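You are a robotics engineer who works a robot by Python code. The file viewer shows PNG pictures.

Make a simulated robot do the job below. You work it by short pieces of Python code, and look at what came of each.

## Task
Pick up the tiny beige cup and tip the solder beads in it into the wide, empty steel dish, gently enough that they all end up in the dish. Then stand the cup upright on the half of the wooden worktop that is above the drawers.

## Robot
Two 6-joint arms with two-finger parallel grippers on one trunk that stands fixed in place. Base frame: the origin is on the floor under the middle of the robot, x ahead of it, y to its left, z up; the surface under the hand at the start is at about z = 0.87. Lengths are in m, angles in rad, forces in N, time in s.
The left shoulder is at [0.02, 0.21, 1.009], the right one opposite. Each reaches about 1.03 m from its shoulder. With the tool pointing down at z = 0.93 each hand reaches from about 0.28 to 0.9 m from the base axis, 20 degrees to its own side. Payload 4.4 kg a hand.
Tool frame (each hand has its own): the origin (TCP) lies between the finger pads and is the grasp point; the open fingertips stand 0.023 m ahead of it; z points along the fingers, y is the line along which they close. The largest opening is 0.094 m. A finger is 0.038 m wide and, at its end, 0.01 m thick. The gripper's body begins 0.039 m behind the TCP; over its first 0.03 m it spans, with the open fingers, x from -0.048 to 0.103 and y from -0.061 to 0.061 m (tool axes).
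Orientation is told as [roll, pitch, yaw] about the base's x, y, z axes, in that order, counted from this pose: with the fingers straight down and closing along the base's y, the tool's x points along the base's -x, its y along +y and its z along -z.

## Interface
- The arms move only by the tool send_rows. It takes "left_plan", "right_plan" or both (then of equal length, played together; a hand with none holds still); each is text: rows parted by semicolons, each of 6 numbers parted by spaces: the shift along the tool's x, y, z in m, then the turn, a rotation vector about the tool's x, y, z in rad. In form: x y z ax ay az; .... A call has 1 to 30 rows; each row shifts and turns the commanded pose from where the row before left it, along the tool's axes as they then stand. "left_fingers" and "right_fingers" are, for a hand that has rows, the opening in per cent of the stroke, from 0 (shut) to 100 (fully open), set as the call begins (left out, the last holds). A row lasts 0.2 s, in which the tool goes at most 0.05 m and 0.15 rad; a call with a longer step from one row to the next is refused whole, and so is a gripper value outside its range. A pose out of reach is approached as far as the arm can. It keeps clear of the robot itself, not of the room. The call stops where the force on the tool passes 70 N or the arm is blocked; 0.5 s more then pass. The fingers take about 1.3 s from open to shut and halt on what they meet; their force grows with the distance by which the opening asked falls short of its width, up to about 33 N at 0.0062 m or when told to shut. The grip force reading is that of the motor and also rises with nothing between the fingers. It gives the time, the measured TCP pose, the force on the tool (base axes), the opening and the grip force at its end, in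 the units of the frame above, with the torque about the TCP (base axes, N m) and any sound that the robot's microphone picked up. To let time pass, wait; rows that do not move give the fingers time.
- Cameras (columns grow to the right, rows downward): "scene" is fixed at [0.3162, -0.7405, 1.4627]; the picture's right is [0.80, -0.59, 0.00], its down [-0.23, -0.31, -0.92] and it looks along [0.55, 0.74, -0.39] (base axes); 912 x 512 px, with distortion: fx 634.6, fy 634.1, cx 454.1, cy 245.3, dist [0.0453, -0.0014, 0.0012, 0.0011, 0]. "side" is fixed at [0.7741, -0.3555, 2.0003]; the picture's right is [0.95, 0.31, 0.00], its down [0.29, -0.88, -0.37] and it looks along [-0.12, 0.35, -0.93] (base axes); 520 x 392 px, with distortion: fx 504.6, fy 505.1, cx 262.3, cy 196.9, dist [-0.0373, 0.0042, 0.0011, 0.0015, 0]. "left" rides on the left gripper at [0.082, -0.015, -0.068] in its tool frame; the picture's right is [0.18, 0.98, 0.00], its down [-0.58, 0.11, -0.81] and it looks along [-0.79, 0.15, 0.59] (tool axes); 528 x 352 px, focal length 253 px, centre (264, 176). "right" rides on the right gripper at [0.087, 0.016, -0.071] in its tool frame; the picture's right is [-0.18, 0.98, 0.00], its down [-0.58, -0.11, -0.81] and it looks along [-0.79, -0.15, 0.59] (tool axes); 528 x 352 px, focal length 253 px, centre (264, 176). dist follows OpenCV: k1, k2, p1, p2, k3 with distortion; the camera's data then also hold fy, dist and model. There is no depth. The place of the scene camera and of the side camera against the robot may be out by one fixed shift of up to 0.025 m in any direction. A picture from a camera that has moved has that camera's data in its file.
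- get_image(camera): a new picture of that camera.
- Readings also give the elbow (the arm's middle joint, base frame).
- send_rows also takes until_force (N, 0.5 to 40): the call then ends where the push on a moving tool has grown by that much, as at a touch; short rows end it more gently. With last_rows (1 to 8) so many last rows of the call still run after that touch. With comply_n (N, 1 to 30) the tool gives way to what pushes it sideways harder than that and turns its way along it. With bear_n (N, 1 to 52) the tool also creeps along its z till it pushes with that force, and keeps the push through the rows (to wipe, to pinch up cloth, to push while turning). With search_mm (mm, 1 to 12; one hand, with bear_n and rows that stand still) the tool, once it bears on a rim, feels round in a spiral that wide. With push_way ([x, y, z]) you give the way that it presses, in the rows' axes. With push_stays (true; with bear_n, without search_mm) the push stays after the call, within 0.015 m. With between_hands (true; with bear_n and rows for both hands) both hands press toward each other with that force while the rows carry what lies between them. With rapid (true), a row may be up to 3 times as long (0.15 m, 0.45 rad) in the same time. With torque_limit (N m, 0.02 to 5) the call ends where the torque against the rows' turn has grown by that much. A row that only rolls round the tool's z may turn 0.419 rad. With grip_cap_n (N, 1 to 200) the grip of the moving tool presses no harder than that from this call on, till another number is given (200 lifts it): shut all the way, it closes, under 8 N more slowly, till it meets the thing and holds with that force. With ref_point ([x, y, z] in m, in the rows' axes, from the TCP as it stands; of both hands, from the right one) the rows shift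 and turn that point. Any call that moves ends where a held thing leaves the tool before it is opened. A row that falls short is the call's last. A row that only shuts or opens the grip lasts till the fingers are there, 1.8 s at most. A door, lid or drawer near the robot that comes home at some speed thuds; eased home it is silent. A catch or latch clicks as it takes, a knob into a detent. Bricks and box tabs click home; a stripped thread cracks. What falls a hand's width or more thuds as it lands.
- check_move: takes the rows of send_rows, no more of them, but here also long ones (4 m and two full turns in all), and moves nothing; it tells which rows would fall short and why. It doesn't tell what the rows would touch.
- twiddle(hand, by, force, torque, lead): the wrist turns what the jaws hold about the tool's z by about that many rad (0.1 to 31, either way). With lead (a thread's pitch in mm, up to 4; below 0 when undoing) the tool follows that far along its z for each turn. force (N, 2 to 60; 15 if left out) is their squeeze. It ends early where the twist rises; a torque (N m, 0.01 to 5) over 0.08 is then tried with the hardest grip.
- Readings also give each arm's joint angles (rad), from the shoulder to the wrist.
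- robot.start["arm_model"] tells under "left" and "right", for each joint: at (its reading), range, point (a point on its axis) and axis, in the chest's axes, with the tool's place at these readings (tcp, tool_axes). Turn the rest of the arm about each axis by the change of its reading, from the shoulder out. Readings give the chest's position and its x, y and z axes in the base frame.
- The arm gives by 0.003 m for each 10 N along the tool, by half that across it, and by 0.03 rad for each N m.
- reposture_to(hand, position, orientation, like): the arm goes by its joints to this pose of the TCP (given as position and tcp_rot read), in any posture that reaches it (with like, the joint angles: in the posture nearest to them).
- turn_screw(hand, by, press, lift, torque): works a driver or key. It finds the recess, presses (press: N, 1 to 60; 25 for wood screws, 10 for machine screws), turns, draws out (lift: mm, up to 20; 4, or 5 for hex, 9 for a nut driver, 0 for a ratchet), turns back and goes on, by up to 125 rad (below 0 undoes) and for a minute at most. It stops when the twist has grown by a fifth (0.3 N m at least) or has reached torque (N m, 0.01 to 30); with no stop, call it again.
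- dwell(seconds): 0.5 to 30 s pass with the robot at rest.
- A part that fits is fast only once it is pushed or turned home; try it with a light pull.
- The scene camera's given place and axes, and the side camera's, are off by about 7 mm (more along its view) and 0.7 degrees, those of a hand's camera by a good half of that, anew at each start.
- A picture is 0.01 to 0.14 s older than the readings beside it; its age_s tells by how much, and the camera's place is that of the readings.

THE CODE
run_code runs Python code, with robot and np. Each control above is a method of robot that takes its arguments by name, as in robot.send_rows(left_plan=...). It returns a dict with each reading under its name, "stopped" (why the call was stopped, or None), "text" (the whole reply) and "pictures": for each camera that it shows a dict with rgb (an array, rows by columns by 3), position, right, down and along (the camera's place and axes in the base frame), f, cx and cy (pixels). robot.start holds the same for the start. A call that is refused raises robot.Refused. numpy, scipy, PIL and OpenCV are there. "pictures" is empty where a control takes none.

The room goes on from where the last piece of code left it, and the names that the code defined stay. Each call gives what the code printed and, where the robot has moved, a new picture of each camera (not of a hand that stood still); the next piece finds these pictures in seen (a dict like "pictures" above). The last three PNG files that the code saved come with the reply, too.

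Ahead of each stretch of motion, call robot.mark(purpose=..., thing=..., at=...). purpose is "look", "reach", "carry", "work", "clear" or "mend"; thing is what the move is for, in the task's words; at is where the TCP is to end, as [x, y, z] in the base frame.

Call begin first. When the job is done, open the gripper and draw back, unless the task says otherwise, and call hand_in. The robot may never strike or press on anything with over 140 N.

Request:
begin()

```text
The code runs in /workdir/runs/start0.
t: 0.0
left_position: [0.5643, 0.1772, 1.3103]
left_tcp_rot: [0.0, 0.0, 0.001]
left_contact_force: [1.1, 0.8, -0.7]
left_torque: [0.04, -0.01, -0.01]
left_width: 0.0943
left_grip_force: 0.2
left_joint angles: [-0.461, 0.349, 0.0, 1.358, -0.312, 1.595, 0.478]
left_elbow: [0.1971, 0.2707, 1.4415]
right_position: [0.4959, -0.1879, 1.3627]
right_tcp_rot: [0.002, 0.0, 0.0]
right_contact_force: [-0.1, -0.2, -0.3]
right_torque: [-0.02, 0.01, 0.0]
right_width: 0.0941
right_grip_force: 0.1
right_joint angles: [-0.534, 0.216, 0.0, 1.403, -0.302, 1.7, 0.522]
right_elbow: [0.1385, -0.2977, 1.4531]
chest position: [-0.0008, -0.0003, 1.0093]
chest axes: [[1.0, 0.0, 0.0], [0.0, 1.0, 0.0], [0.0, 0.0, 1.0]]
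at 0 s; pictures: scene, right, left, side
```

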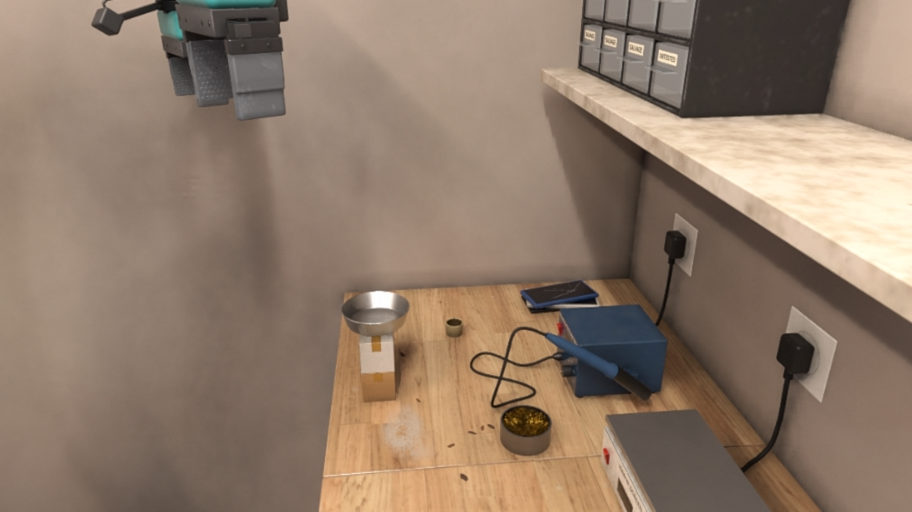

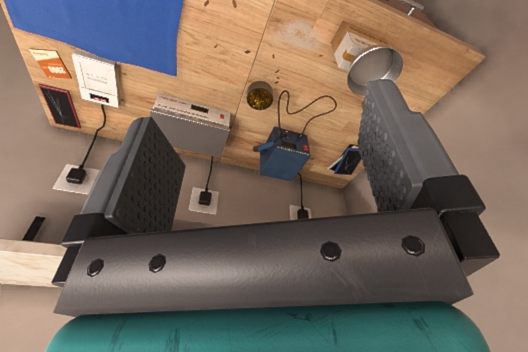

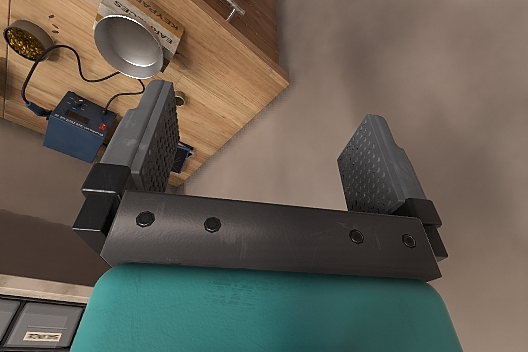

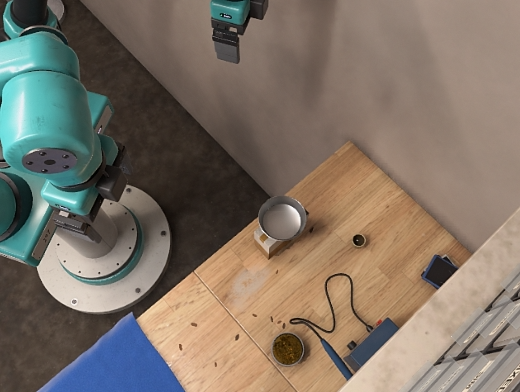

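```python
from PIL import Image
import cv2
print(robot.start.keys())
print(robot.start['text'])
P=robot.start['pictures']
for k,v in P.items():
    print(k,{a:(b if a!='rgb' else b.shape) for a,b in v.items()})
print(robot.start['arm_model'])
def crop(p,box,s,name):
    im=Image.fromarray(p['rgb']).crop(box); im=im.resize((im.width*s,im.height*s),Image.BICUBIC); im.save(name)
crop(P['scene'],(320,260,520,420),5,'a.png')
crop(P['side'],(230,170,390,290),6,'b.png')
crop(P['left'],(60,0,300,180),4,'c.png')
```

```text
dict_keys(['stopped', 'text', 't', 'left_position', 'left_tcp_rot', 'left_contact_force', 'left_torque', 'left_width', 'left_grip_force', 'left_joint angles', 'left_elbow', 'right_position', 'right_tcp_rot', 'right_contact_force', 'right_torque', 'right_width', 'right_grip_force', 'right_joint angles', 'right_elbow', 'chest position', 'chest axes', 'pictures', 'arm_model'])
t: 0.0
left_position: [0.5643, 0.1772, 1.3103]
left_tcp_rot: [0.0, 0.0, 0.001]
left_contact_force: [1.1, 0.8, -0.7]
left_torque: [0.04, -0.01, -0.01]
left_width: 0.0943
left_grip_force: 0.2
left_joint angles: [-0.461, 0.349, 0.0, 1.358, -0.312, 1.595, 0.478]
left_elbow: [0.1971, 0.2707, 1.4415]
right_position: [0.4959, -0.1879, 1.3627]
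right_tcp_rot: [0.002, 0.0, 0.0]
right_contact_force: [-0.1, -0.2, -0.3]
right_torque: [-0.02, 0.01, 0.0]
right_width: 0.0941
right_grip_force: 0.1
right_joint angles: [-0.534, 0.216, 0.0, 1.403, -0.302, 1.7, 0.522]
right_elbow: [0.1385, -0.2977, 1.4531]
chest position: [-0.0008, -0.0003, 1.0093]
chest axes: [[1.0, 0.0, 0.0], [0.0, 1.0, 0.0], [0.0, 0.0, 1.0]]
scene {'position': array([ 0.3162, -0.7405,  1.4627]), 'right': array([ 0.8038, -0.5949,  0.    ]), 'down': array([-0.2315, -0.3128, -0.9212]), 'along': array([ 0.548 ,  0.7404, -0.3891]), 'f': 634.6, 'cx': 454.1, 'cy': 245.3, 'fy': 634.1, 'dist': array([ 0.0453, -0.0014,  0.0012,  0.0011,  0.    ]), 'model': 'radial', 'age_s': 0.103, 'rgb': (512, 912, 3)}
right {'position': array([ 0.4093, -0.1729,  1.4346]), 'right': array([ 1.837e-01,  9.830e-01, -2.000e-04]), 'down': array([ 0.5811, -0.1084,  0.8067]), 'along': array([ 0.7929, -0.1482, -0.5911]), 'f': 252.7, 'cx': 264.0, 'cy': 176.0, 'age_s': 0.095, 'rgb': (352, 528, 3)}
left {'position': array([0.4827, 0.1612, 1.3766]), 'right': array([-1.847e-01,  9.828e-01, -7.000e-04]), 'down': array([0.5813, 0.1098, 0.8063]), 'along': array([ 0.7925,  0.1485, -0.5916]), 'f': 252.7, 'cx': 264.0, 'cy': 176.0, 'age_s': 0.087, 'rgb': (352, 528, 3)}
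side {'position': array([ 0.7741, -0.3555,  2.0003]), 'right': array([0.9506, 0.3104, 0.    ]), 'down': array([ 0.2882, -0.8826, -0.3715]), 'along': array([-0.1153,  0.3532, -0.9284]), 'f': 504.6, 'cx': 262.3, 'cy': 196.9, 'fy': 505.1, 'dist': array([-0.0373,  0.0042,  0.0011,  0.0015,  0.    ]), 'model': 'radial', 'age_s': 0.096, 'rgb': (392, 520, 3)}
{'left': {'at': [-0.46042, 0.34854, 0.0, 1.35699, -0.31189, 1.59541, 0.47787], 'range': [[-2.25147, 2.25147], [-1.46608, 2.05949], [0.0, 0.0], [0.03491, 2.56563], [-2.86234, 2.86234], [-2.00713, 2.00713], [-3.00197, 3.00197]], 'point': [[0.02, 0.1484, -0.1677], [0.02, 0.2096, 0.0], [0.0629, 0.2348, 0.1312], [0.1976, 0.2728, 0.4299], [0.3078, 0.2299, 0.4718], [0.5638, 0.1768, 0.478], [0.5638, 0.1768, 0.408]], 'axis': [[0.0, 0.3429, 0.9394], [0.4444, 0.8415, -0.3072], [0.0, 0.0, 0.0], [0.4444, 0.8415, -0.3072], [-0.8877, 0.4597, -0.0248], [0.4599, 0.888, -0.0005], [0.0001, 0.0005, 1.0]], 'slides': [False, False, False, False, False, False, False], 'tcp': [0.5638, 0.1767, 0.301], 'tool_axes': [[-1.0, 0.0, 0.0001], [0.0, 1.0, -0.0005], [-0.0001, -0.0005, -1.0]]}, 'right': {'at': [-0.5339, 0.21625, 0.0, 1.40359, -0.30212, 1.69943, 0.52168], 'range': [[-2.25147, 2.25147], [-1.46608, 2.05949], [0.0, 0.0], [0.03491, 2.56563], [-2.86234, 2.86234], [-2.00713, 2.00713], [-3.00197, 3.00197]], 'point': [[0.02, -0.1484, -0.1677], [0.02, -0.2096, 0.0], [0.0459, -0.2422, 0.134], [0.1408, -0.2961, 0.4453], [0.2445, -0.2506, 0.4993], [0.4962, -0.1873, 0.5316], [0.4962, -0.1873, 0.4616]], 'axis': [[0.0, 0.3429, -0.9394], [-0.5089, 0.8086, 0.2952], [0.0, 0.0, 0.0], [-0.5089, 0.8086, 0.2952], [0.8598, 0.4943, 0.1283], [-0.4984, 0.8669, 0.0], [-0.0001, 0.0, -1.0]], 'slides': [False, False, False, False, False, False, False], 'tcp': [0.4962, -0.1873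, 0.3546], 'tool_axes': [[-1.0, 0.0, 0.0001], [0.0, 1.0, 0.0], [-0.0001, 0.0, -1.0]]}}
at 0 s; pictures: a.png, b.png, c.png
```

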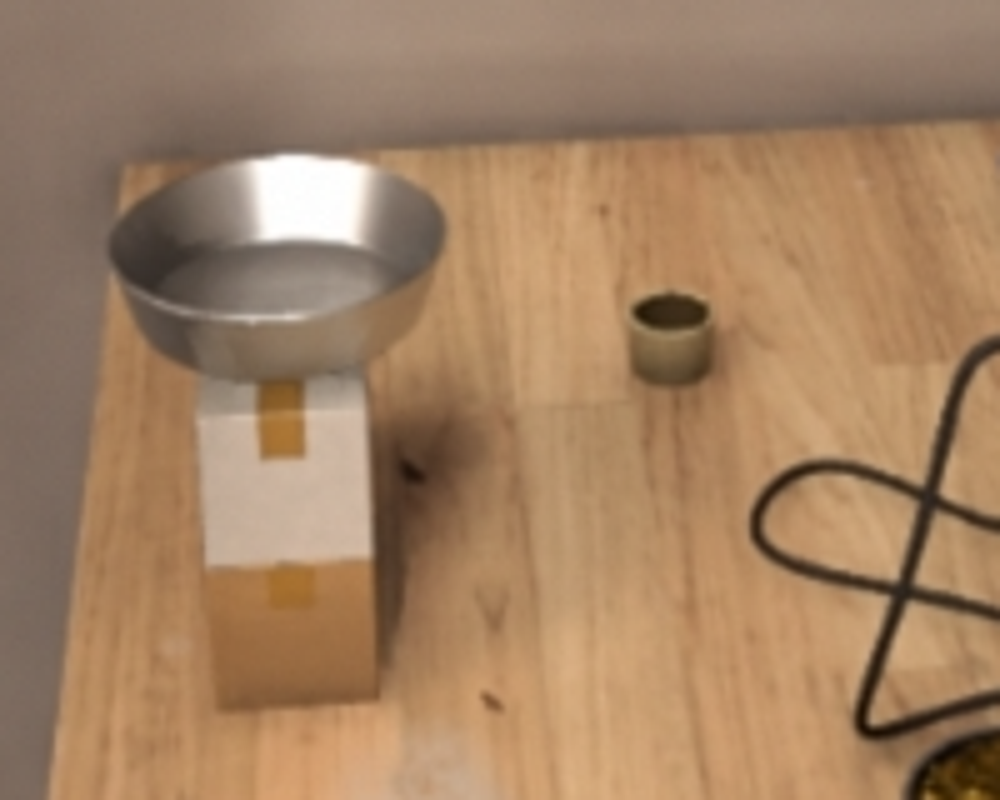

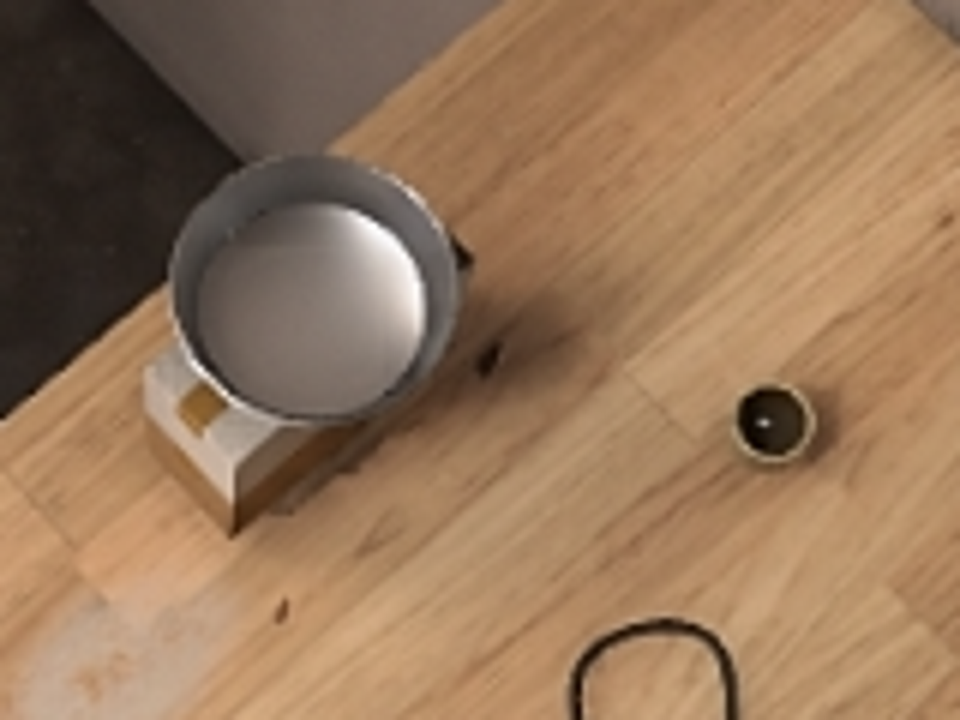

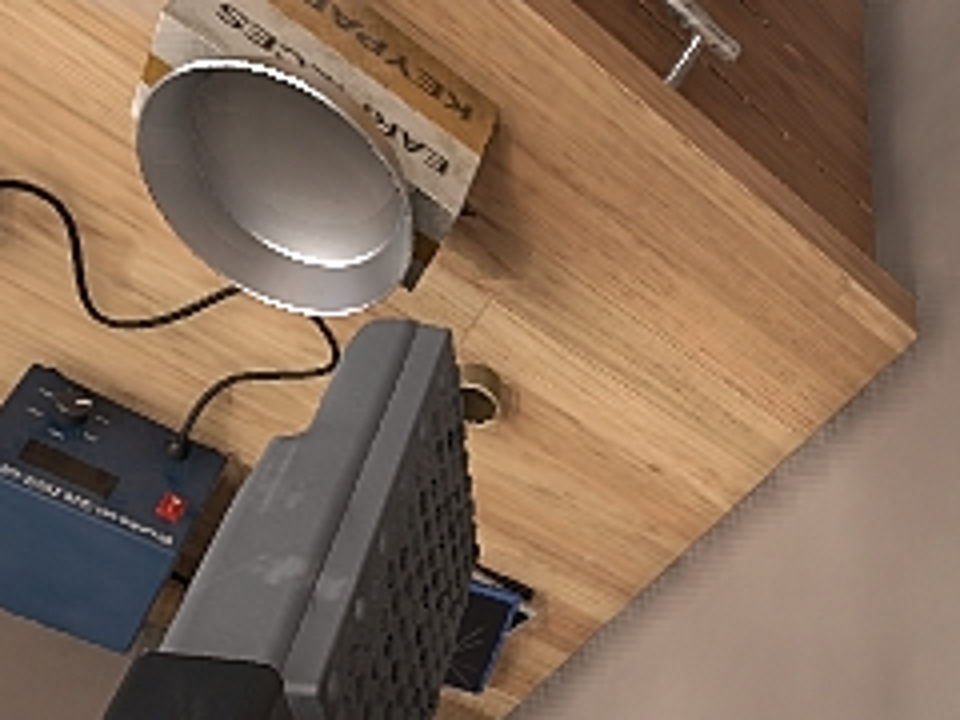

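```python
def ray(p,uv):
    K=np.array([[p['f'],0,p['cx']],[0,p.get('fy',p['f']),p['cy']],[0,0,1]])
    d=p.get('dist',np.zeros(5))
    n=cv2.undistortPoints(np.array([[uv]],float),K,np.array(d,float))[0,0]
    v=p['right']*n[0]+p['down']*n[1]+p['along']
    return p['position'],v/np.linalg.norm(v)
def proj(p,X):
    X=np.atleast_2d(np.array(X,float))-p['position']
    C=np.stack([X@p['right'],X@p['down'],X@p['along']],1)
    K=np.array([[p['f'],0,p['cx']],[0,p.get('fy',p['f']),p['cy']],[0,0,1]])
    return cv2.projectPoints(C,np.zeros(3),np.zeros(3),K,np.array(p.get('dist',np.zeros(5)),float))[0][:,0]
def onz(p,uv,z):
    o,v=ray(p,uv); return o+v*(z-o[2])/v[2]
def tri(*obs):
    A=np.zeros((3,3));b=np.zeros(3);R=[]
    for p,uv in obs:
        o,v=ray(p,uv);M=np.eye(3)-np.outer(v,v);A+=M;b+=M@o;R.append((o,M))
    X=np.linalg.solve(A,b)
    return X,[round(float(np.linalg.norm(M@(X-o))),4) for o,M in R]
np.set_printoptions(precision=4,suppress=True)
S,D,L,Rr=P['scene'],P['side'],P['left'],P['right']
print('cup rim',tri((S,(320+671/5-.5,260+311/5-.5)),(D,(230+774/6-.5,170+421/6-.5))))
print('cup rim 3',tri((S,(320+671/5-.5,260+311/5-.5)),(D,(230+774/6-.5,170+421/6-.5)),(L,(60+476/4-.5,407/4-.5))))
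print('dish rim',tri((S,(320+278/5-.5,260+238/5-.5)),(D,(230+315/6-.5,170+290/6-.5))))
print('dish rim3',tri((S,(320+278/5-.5,260+238/5-.5)),(D,(230+315/6-.5,170+290/6-.5)),(L,(60+274/4-.5,187/4-.5))))
print('corner',tri((S,(344.5,292.5)),(D,(350.5,141)),(L,(289,84))))
for n,uv in dict(corner=(350.5,141),seamfront=(194,271),seam2=(300,391),wall=(470,252),front=(135,318),brass=(288,349)).items():
    print(n,onz(D,uv,0.87))
for n,uv in dict(corner=(344.5,292.5),back=(629,278),seam=(323,475),seamb=(760,447),back2=(820,511)).items():
    print(n,onz(S,uv,0.87))
crop(P['right'],(0,0,528,230),2,'a.png')
crop(P['left'],(0,0,528,352),2,'b.png')
crop(P['side'],(0,0,520,392),2,'c.png')
```

```text
cup rim (array([0.8773, 0.0224, 0.9216]), [0.0022, 0.0022])
cup rim 3 (array([0.8796, 0.033 , 0.9064]), [0.0103, 0.0042, 0.0087])
dish rim (array([ 0.7071, -0.016 ,  1.0216]), [0.0021, 0.0021])
dish rim3 (array([ 0.7074, -0.0055,  1.0083]), [0.0095, 0.0052, 0.0079])
corner (array([0.7971, 0.2743, 0.8935]), [0.0054, 0.001, 0.0062])
corner [0.7984 0.2883 0.87  ]
seamfront [ 0.5419 -0.1468  0.87  ]
seam2 [ 0.8448 -0.3177  0.87  ]
wall [1.1349 0.0935 0.87  ]
front [ 0.4553 -0.2867  0.87  ]
brass [ 0.7959 -0.244   0.87  ]
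corner [0.8242 0.3215 0.87  ]
back [1.3441 0.0218 0.87  ]
seam [ 0.5632 -0.123   0.87  ]
seamb [ 1.0661 -0.4248  0.87  ]
back2 [ 1.0173 -0.5254  0.87  ]
at 0 s; pictures: a.png, b.png, c.png
```

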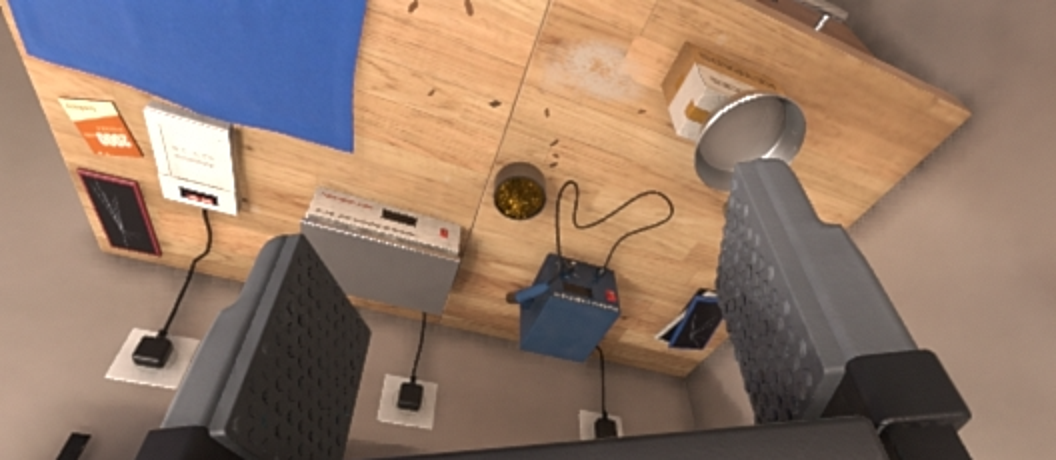

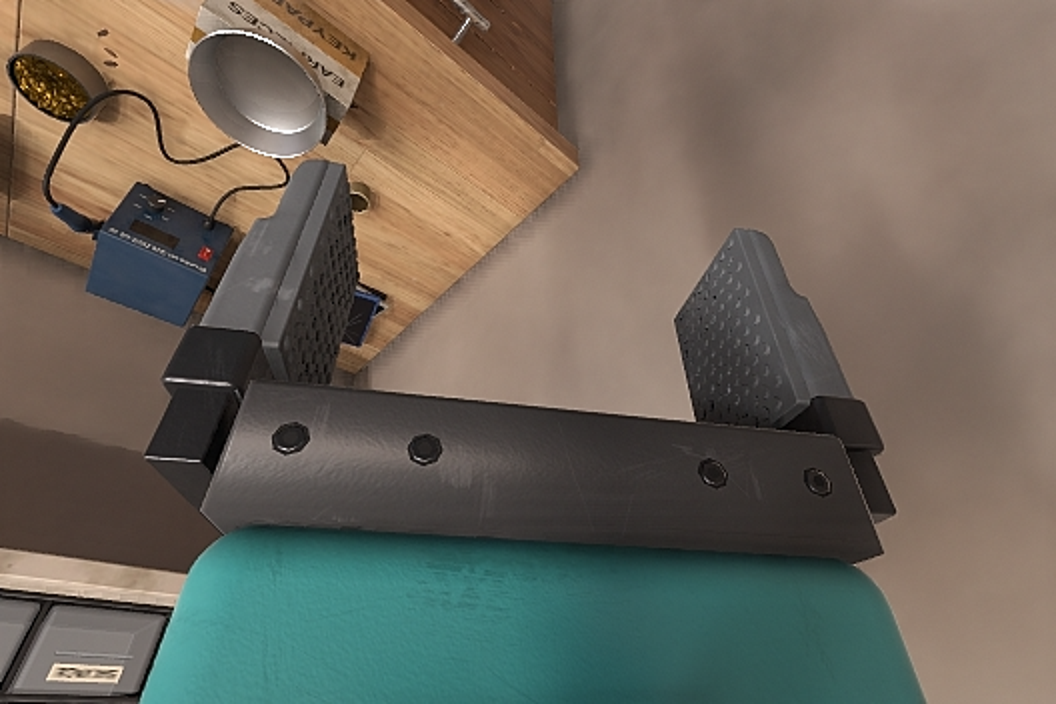

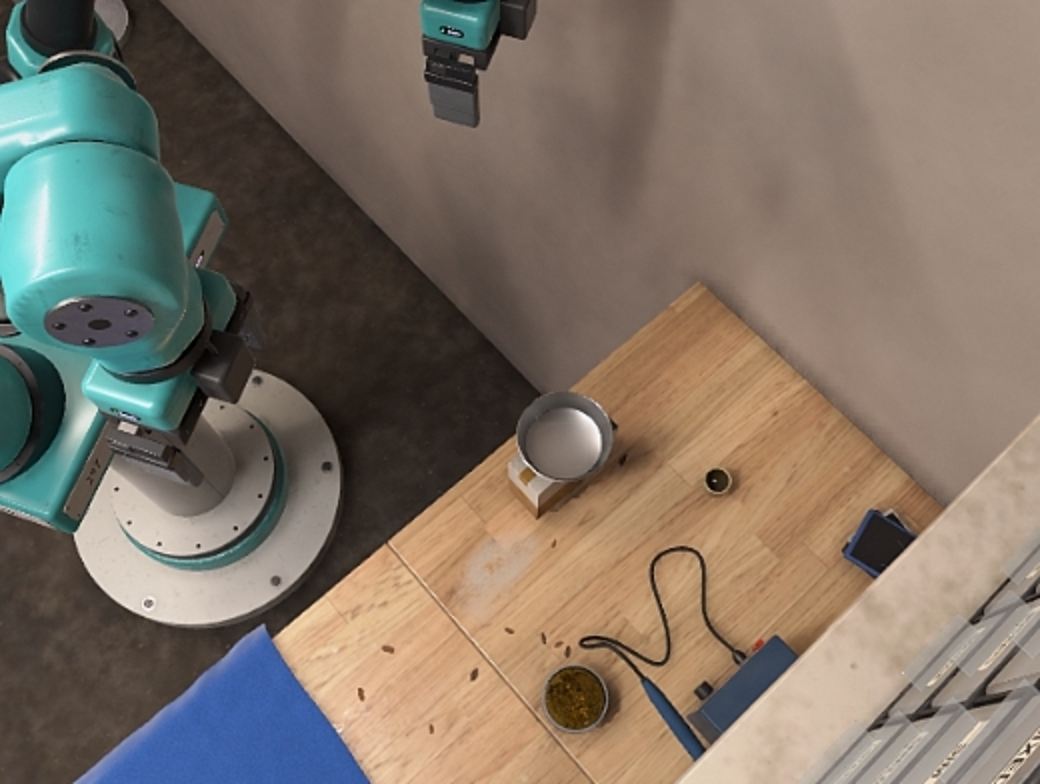

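```python
def avg(cam,n=5):
    ps=[robot.get_image(camera=cam)['pictures'][cam] for _ in range(n)]
    p=dict(ps[0]); p['rgb']=np.mean([q['rgb'].astype(float) for q in ps],0).round().astype(np.uint8); return p
S,D,L,Rr=avg('scene'),avg('side'),avg('left'),avg('right')
from PIL import ImageDraw
def gcrop(p,box,s,name=None,step=10,pts=None,gain=1):
    a=np.clip(p['rgb'].astype(float)*gain,0,255).astype(np.uint8)
    im=Image.fromarray(a).crop(box); im=im.resize((im.width*s,im.height*s),Image.BICUBIC)
    d=ImageDraw.Draw(im)
    for x in range(-(-box[0]//step)*step,box[2],step):
        X=(x-box[0]+.5)*s; d.line([(X,0),(X,6)],fill='cyan'); d.text((X+2,6),str(x),fill='cyan')
    for y in range(-(-box[1]//step)*step,box[3],step):
        Y=(y-box[1]+.5)*s; d.line([(0,Y),(6,Y)],fill='cyan'); d.text((8,Y-5),str(y),fill='cyan')
    if pts is not None:
        for u,v in pts:
            X=(u-box[0]+.5)*s;Y=(v-box[1]+.5)*s; d.ellipse([X-1.5,Y-1.5,X+1.5,Y+1.5],fill='red')
    if name: im.save(name)
    return im
gcrop(Rr,(190,0,490,200),4,'a.png',20)
gcrop(S,(310,270,690,512),3,'b.png',20)
gcrop(D,(160,130,470,392),4,'c.png',20)
```

```text
at 0 s; pictures: a.png, b.png, c.png
```

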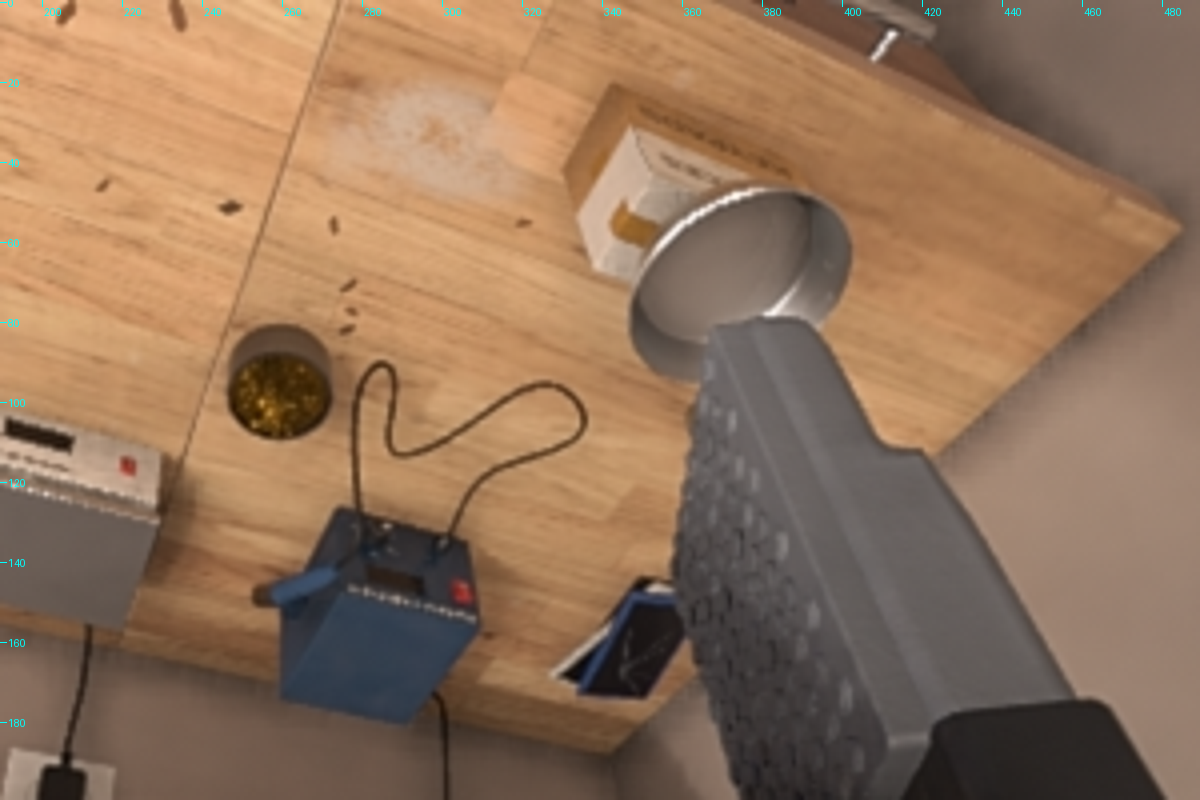

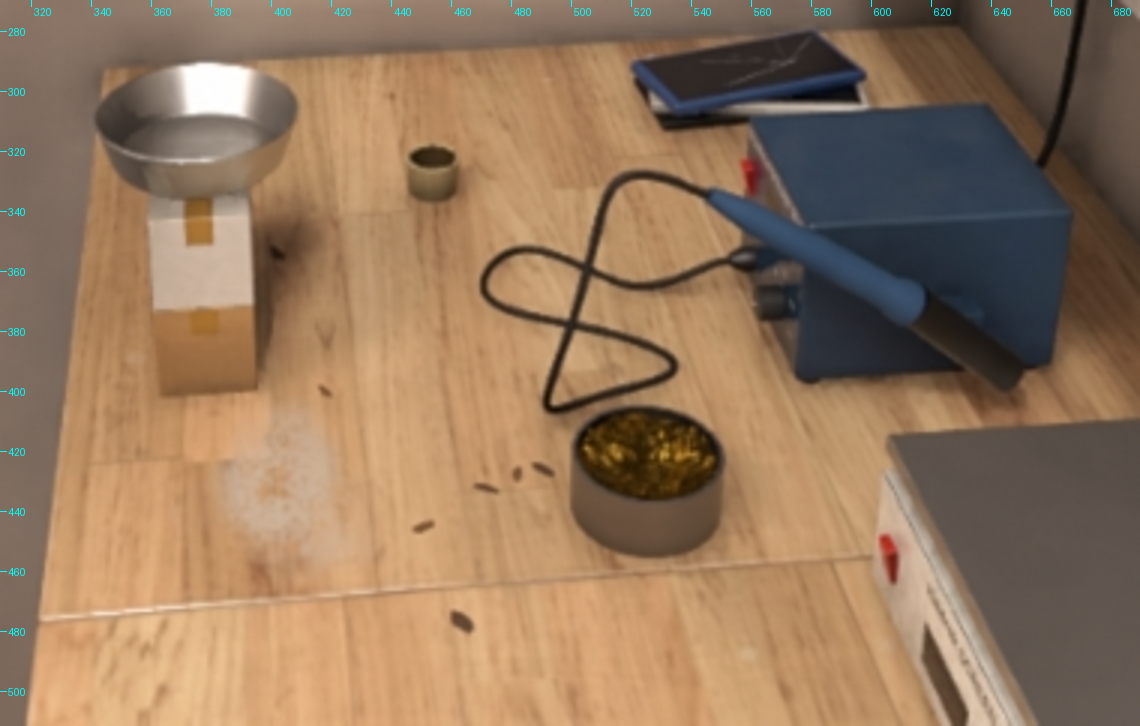

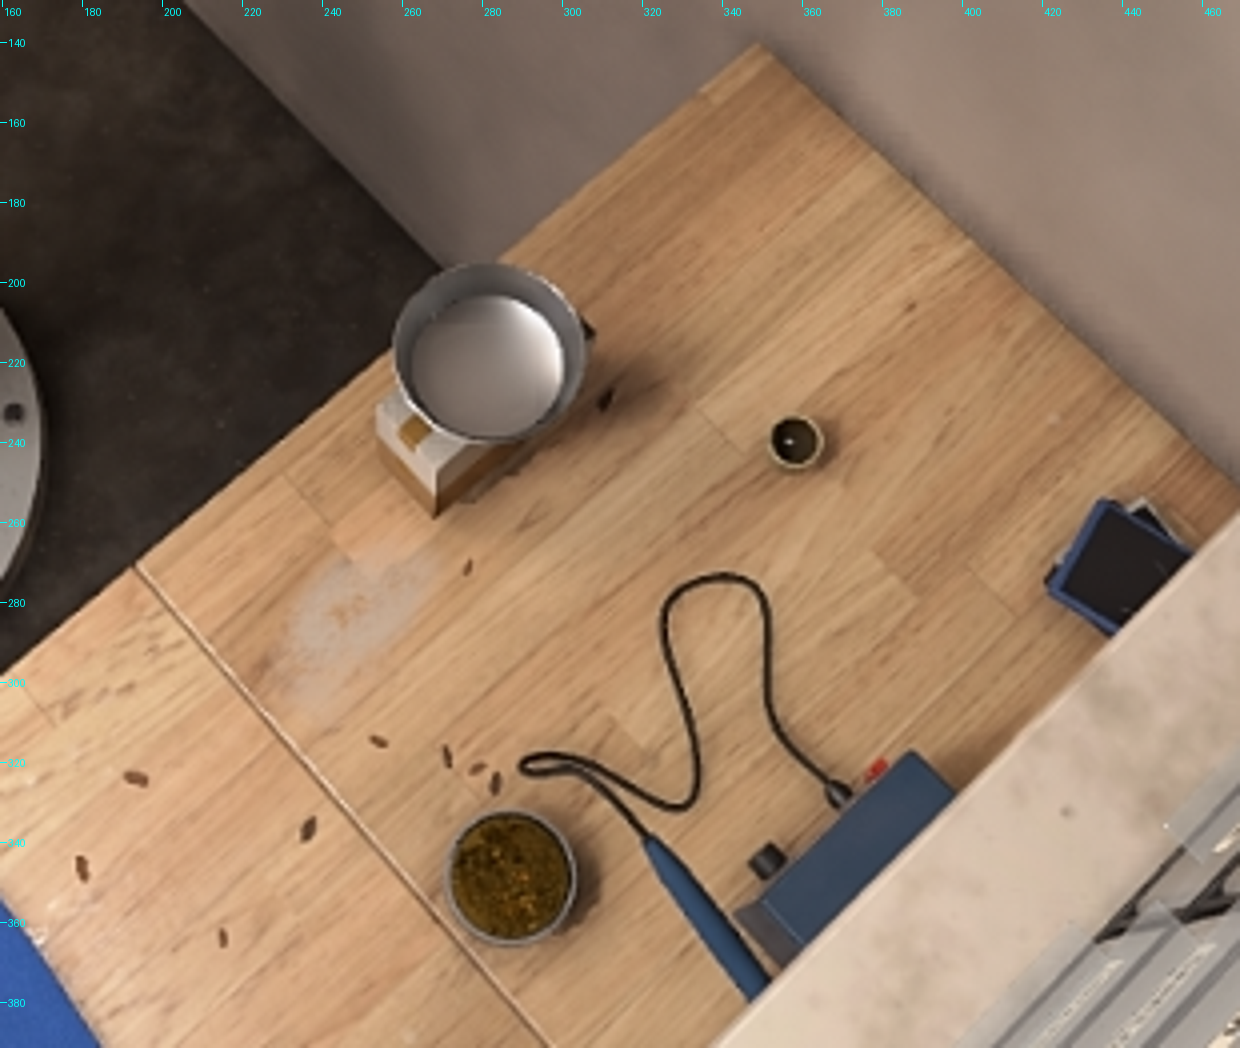

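```python
gcrop(L,(0,0,300,200),4,'a.png',20)
gcrop(S,(80,0,310,130),5,'b.png',20,gain=1.3)
gcrop(D,(0,0,290,260),4,'c.png',20,gain=1.3)
```

```text
at 0 s; pictures: a.png, b.png, c.png
```

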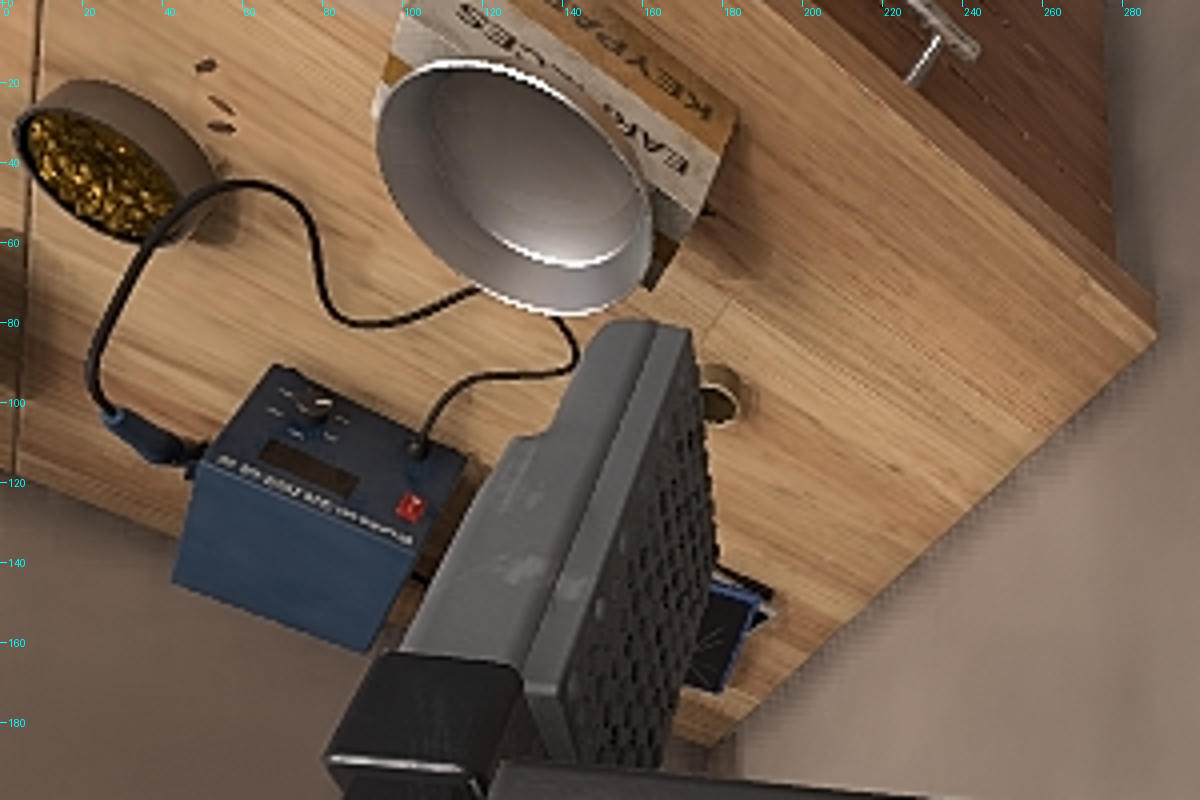

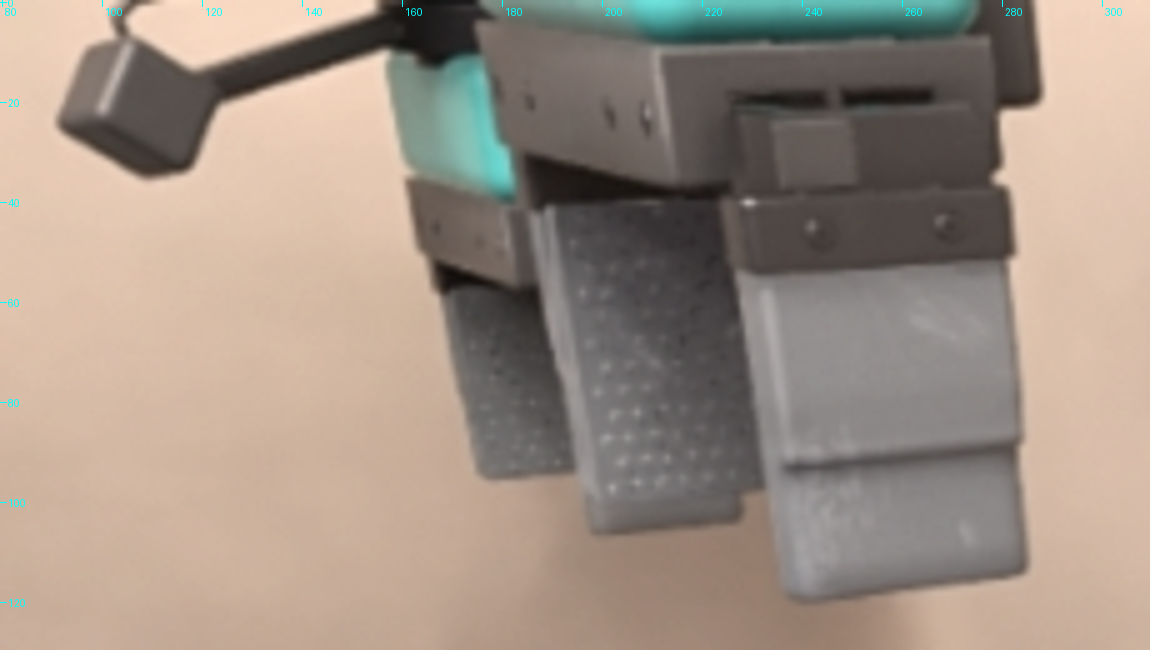

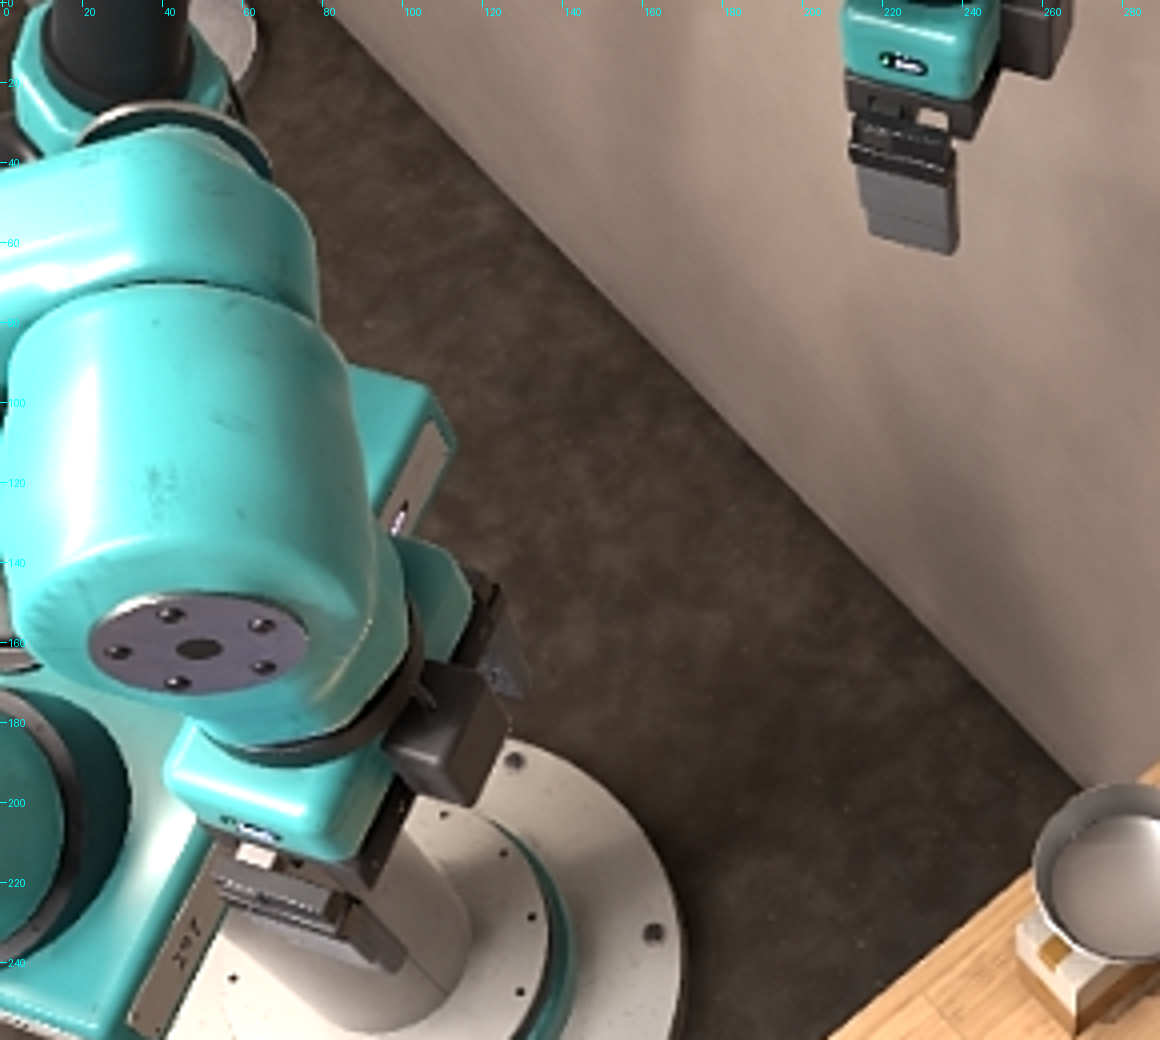

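```python
from scipy.optimize import least_squares
from scipy.spatial.transform import Rotation as Rot
def z2(d,x0,y0,s): return {k:(x0+u/s-.5,y0+v/s-.5) for k,(u,v) in d.items()}
O={'R':z2(dict(corner=(1181,229),s1=(523,222),s2=(335,225),s3=(348,285),s4=(351,311),s5=(347,330),s6=(230,207),s7=(103,185),s8=(178,14),s9=(68,12),red=(461,592),back=(612,753),tfl=(478,620),tbl=(405,724),tbr=(281,697)),190,0,4),
'S':z2(dict(corner=(104,69),s1=(325,391),s2=(423,526),s3=(486,488),s4=(517,474),s5=(543,469),s6=(461,622),red=(749,175),back=(959,27),tfl=(750,118),tbl=(988,104),tbr=(1071,211),s0=(278,253),seam=(40,621)),310,270,3),
'D':z2(dict(corner=(760,43),s1=(468,567),s2=(379,741),s3=(447,756),s4=(477,769),s5=(496,783),s6=(308,829),s7=(223,938),s8=(136,778),s9=(82,868),red=(876,770),tfl=(912,750),s0=(606,399),seam=(135,564)),160,130,4),
'L':z2(dict(corner=(1158,336),s3=(206,66),s4=(222,105),s5=(222,127),red=(410,507),back=(712,746),tfl=(416,551),tbl=(364,654),tbr=(172,581)),0,0,4)}
known=[('D',(0.5643-.018,0.1772-.056,1.2873),(870/4-.5,235/4-.5)),('D',(0.5643+.018,0.1772-.056,1.2873),(953/4-.5,254/4-.5)),
('S',(0.4959-.018,-0.1879-.056,1.3397),(80+795/5-.5,603/5-.5)),('S',(0.4959+.018,-0.1879-.056,1.3397),(80+1028/5-.5,573/5-.5))]
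cams=dict(S=S,D=D,L=L,R=Rr)
names=sorted({k for o in O.values() for k in o})
flat=[n for n in names if n[0]=='s' or n in('corner','back')]
def adj(p,d):
    q=dict(p);M=Rot.from_rotvec(d[3:]).as_matrix();q['position']=p['position']+d[:3]
    for k in('right','down','along'):q[k]=M@p[k]
    return q
X0=np.array([tri(*[(cams[c],O[c][n]) for c in O if n in O[c]])[0] for n in names])
def unpack(x):
    sh=x[24:27];C={}
    for i,c in enumerate('SDLR'):
        d=x[6*i:6*i+6].copy()
        if c in'SD':d[:3]+=sh
        C[c]=adj(cams[c],d)
    return C,x[27],dict(zip(names,x[28:].reshape(-1,3)))
def res(x):
    C,zt,X=unpack(x);r=[]
    for c in O:
        ks=list(O[c]); r+=list(((proj(C[c],[X[k] for k in ks])-np.array([O[c][k] for k in ks]))/0.5).ravel())
    for c,Xk,uv in known:r+=list((proj(C[c],Xk)[0]-uv)/1.5)
    for i,c in enumerate('SDLR'):
        s=(0.006,0.009) if c in'SD' else (0.003,0.005)
        r+=list(x[6*i:6*i+3]/s[0])+list(x[6*i+3:6*i+6]/s[1])
    r+=list(x[24:27]/0.015)
    r+=[(X[n][2]-zt)/0.0005 for n in flat]
    return np.array(r)
sol=least_squares(res,np.r_[np.zeros(27),0.87,X0.ravel()],loss='soft_l1')
C,zt,X=unpack(sol.x);print(sol.cost,zt);print(sol.x[:24].reshape(4,6),sol.x[24:27]);print(X)
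print(np.sqrt(np.diag(np.linalg.inv(sol.jac.T@sol.jac)))[27])
print('cup',tri((C['S'],(320+671/5-.5,260+311/5-.5)),(C['D'],(230+774/6-.5,170+421/6-.5)),(C['L'],(60+476/4-.5,407/4-.5))))
print('dish',tri((C['S'],(320+278/5-.5,260+238/5-.5)),(C['D'],(230+315/6-.5,170+290/6-.5)),(C['L'],(60+274/4-.5,187/4-.5))))
print('right end back',onz(C['R'],(50.5,125),zt),onz(C['R'],(0,2),zt))
gcrop(S,(435,305,475,345),20,'a.png',5)
gcrop(D,(340,222,380,260),20,'b.png',5)
```

```text
18.911082363493 0.8691888529556367
[[-0.0009 -0.0003  0.0006 -0.0008  0.0037 -0.0002]
 [ 0.001  -0.0006 -0.0027  0.0052 -0.0048 -0.0064]
 [-0.0092 -0.0002  0.0133 -0.0046 -0.0036  0.0003]
 [ 0.0007  0.0056  0.0003  0.004   0.0011  0.0004]] [ 0.0006 -0.0062 -0.0185]
{'back': array([ 1.3035, -0.0137,  0.8691]), 'corner': array([0.8054, 0.2795, 0.8692]), 'red': array([ 0.9621, -0.1482,  0.9355]), 's0': array([0.7782, 0.0244, 0.8692]), 's1': array([ 0.731 , -0.0941,  0.8693]), 's2': array([ 0.7128, -0.2004,  0.8692]), 's3': array([ 0.7508, -0.1973,  0.8693]), 's4': array([ 0.7683, -0.1982,  0.8692]), 's5': array([ 0.7799, -0.2028,  0.8693]), 's6': array([ 0.6912, -0.2566,  0.8692]), 's7': array([ 0.6664, -0.3231,  0.8692]), 's8': array([ 0.594 , -0.2595,  0.8692]), 's9': array([ 0.5832, -0.3122,  0.8692]), 'seam': array([ 0.5522, -0.1506,  0.869 ]), 'tbl': array([ 1.0809, -0.203 ,  0.963 ]), 'tbr': array([ 1.0265, -0.2945,  0.9627]), 'tfl': array([ 0.9712, -0.1382,  0.9614])}
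0.004934824938329818
cup (array([0.8868, 0.0274, 0.891 ]), [0.0001, 0.0012, 0.0011])
dish (array([ 0.7122, -0.0135,  0.9937]), [0.001, 0.0012, 0.0021])
right end back [ 0.798  -0.8788  0.8692] [ 0.5083 -0.7059  0.8692]
at 0 s; pictures: a.png, b.png
```

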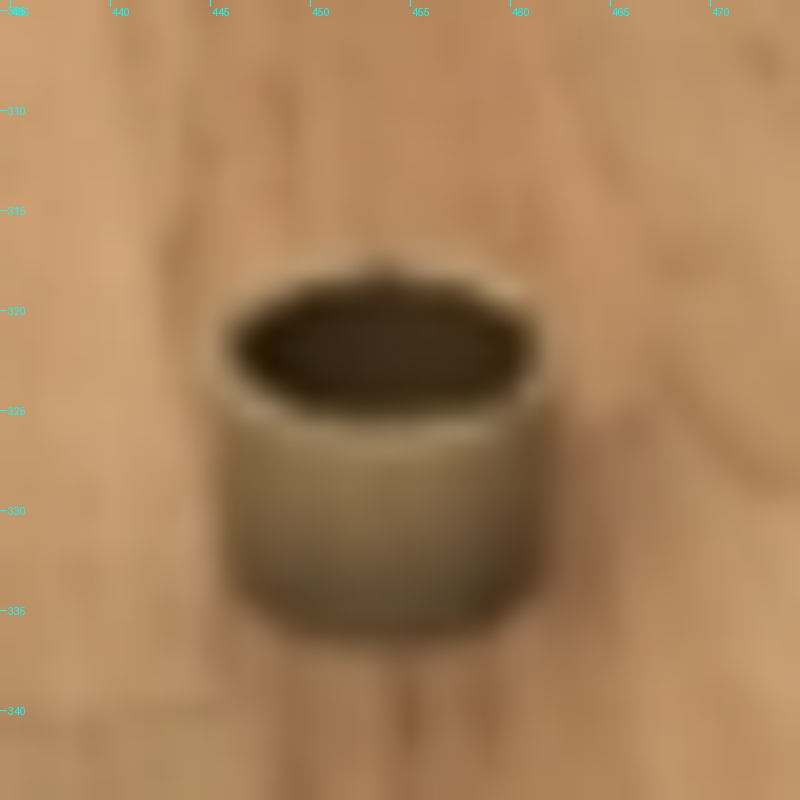

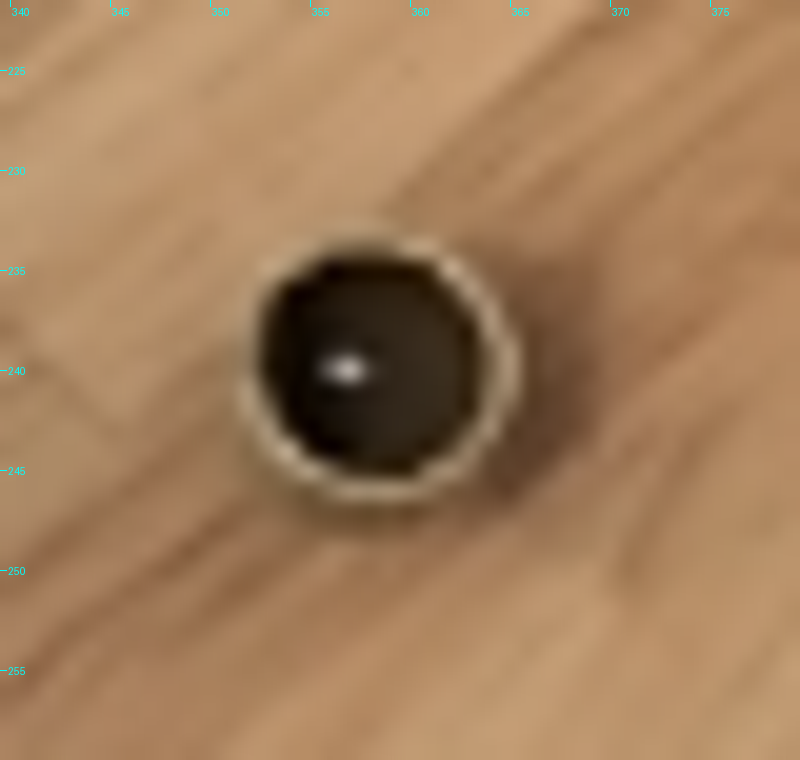

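```python
AM=robot.start['arm_model'];CH=np.array(robot.start['chest position'])
def fk(q,arm='left'):
    m=AM[arm];T=np.eye(4);pts=[];axs=[]
    for i in range(7):
        p=np.array(m['point'][i]);a=np.array(m['axis'][i])
        pts.append(T[:3,:3]@p+T[:3,3]+CH);axs.append(T[:3,:3]@a)
        M=Rot.from_rotvec(a*(q[i]-m['at'][i])).as_matrix();E=np.eye(4);E[:3,:3]=M;E[:3,3]=p-M@p;T=T@E
    return T[:3,:3]@np.array(m['tcp'])+T[:3,3]+CH,T[:3,:3]@np.array(m['tool_axes']).T,np.array(pts),np.array(axs)
def ik(p,M,q0,arm='left'):
    q=np.array(q0,float)
    for _ in range(60):
        P_,M_,pts,axs=fk(q,arm);e=np.r_[p-P_,Rot.from_matrix(M@M_.T).as_rotvec()]
        if np.linalg.norm(e)<1e-5:break
        J=np.array([np.r_[np.cross(axs[i],P_-pts[i]),axs[i]] for i in range(7)]).T
        dq=J.T@np.linalg.solve(J@J.T+1e-5*np.eye(6),e);q+=dq*min(1,0.3/np.abs(dq).max())
    return q,np.linalg.norm(e)
def ori(psi,t):
    psi,t=np.radians(psi),np.radians(t);f=np.array([np.cos(psi),np.sin(psi),0]);u=np.array([0,0,1.])
    z=f*np.sin(t)-u*np.cos(t);x=f*np.cos(t)+u*np.sin(t);return np.stack([x,np.cross(z,x),z],1)
_,_,pts,axs=fk(AM['right']['at'],'right')
line=[pts[5]+axs[5]*s for s in np.arange(-0.1,0.151,0.025)]
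print(proj(C['D'],line))
gcrop(D,(0,0,200,280),4,'a.png',20,pts=proj(C['D'],line+[pts[5]+axs[4]*s for s in (-.05,-.025,.025,.05)]))
print('post',tri((C['R'],(190+873/4,61/4-.5)),(C['L'],(908/4-.5,86/4-.5))),'barend',tri((C['R'],(190+935/4-.5,33/4-.5)),(C['L'],(978/4-.5,52/4-.5))))
eu=X['seam']-X['corner'];eu[2]=0;eu/=np.linalg.norm(eu);ev=np.array([-eu[1],eu[0],0]);print(eu,ev)
def bench(p):d=np.array(p)-X['corner'];return np.array([d@eu,d@ev,p[2]])
print(bench(tri((C['R'],(190+935/4-.5,33/4-.5)),(C['L'],(978/4-.5,52/4-.5)))[0]))
for z in(1.25,1.3,1.33,1.36):print(z,bench(onz(C['S'],(542,69),z)),bench(onz(C['S'],(911,270),z)),bench(onz(C['D'],(519,208),z)),bench(onz(C['D'],(340,391),z)))
print('cup',bench([.8868,.0274,.89]),'dish',bench([.7122,-.0135,.99]))
print('wall floor',bench(onz(C['D'],(83,0),0)),bench(onz(C['D'],(270,196),0)))
```

```text
[[ 51.0055 219.7549]
 [ 49.5297 195.2447]
 [ 48.1487 171.6775]
 [ 46.8557 149.0105]
 [ 45.6442 127.2026]
 [ 44.5084 106.2143]
 [ 43.4426  86.0077]
 [ 42.4419  66.5467]
 [ 41.5014  47.7965]
 [ 40.6169  29.724 ]
 [ 39.7844  12.2979]]
post (array([0.7297, 0.1225, 0.7786]), [0.0068, 0.0068]) barend (array([0.7182, 0.158 , 0.7662]), [0.0005, 0.0005])
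[-0.5072 -0.8618  0.    ] [ 0.8618 -0.5072  0.    ]
[ 0.1489 -0.0135  0.7662]
1.25 [-0.2999  0.4469  1.25  ] [0.7564 0.46   1.25  ] [0.0811 0.3634 1.25  ] [0.4786 0.3646 1.25  ]
1.3 [0.0677 0.3576 1.3   ] [0.853  0.3673 1.3   ] [0.1145 0.3591 1.3   ] [0.4848 0.3601 1.3   ]
1.33 [0.2883 0.304  1.33  ] [0.9109 0.3117 1.33  ] [0.1345 0.3565 1.33  ] [0.4885 0.3575 1.33  ]
1.36 [0.5089 0.2504 1.36  ] [0.9689 0.2561 1.36  ] [0.1546 0.3539 1.36  ] [0.4921 0.3548 1.36  ]
cup [0.1759 0.198  0.89  ] dish [0.2997 0.0683 0.99  ]
wall floor [-0.012  -1.6992  0.    ] [-0.0014 -0.2696  0.    ]
at 0 s; pictures: a.png
```

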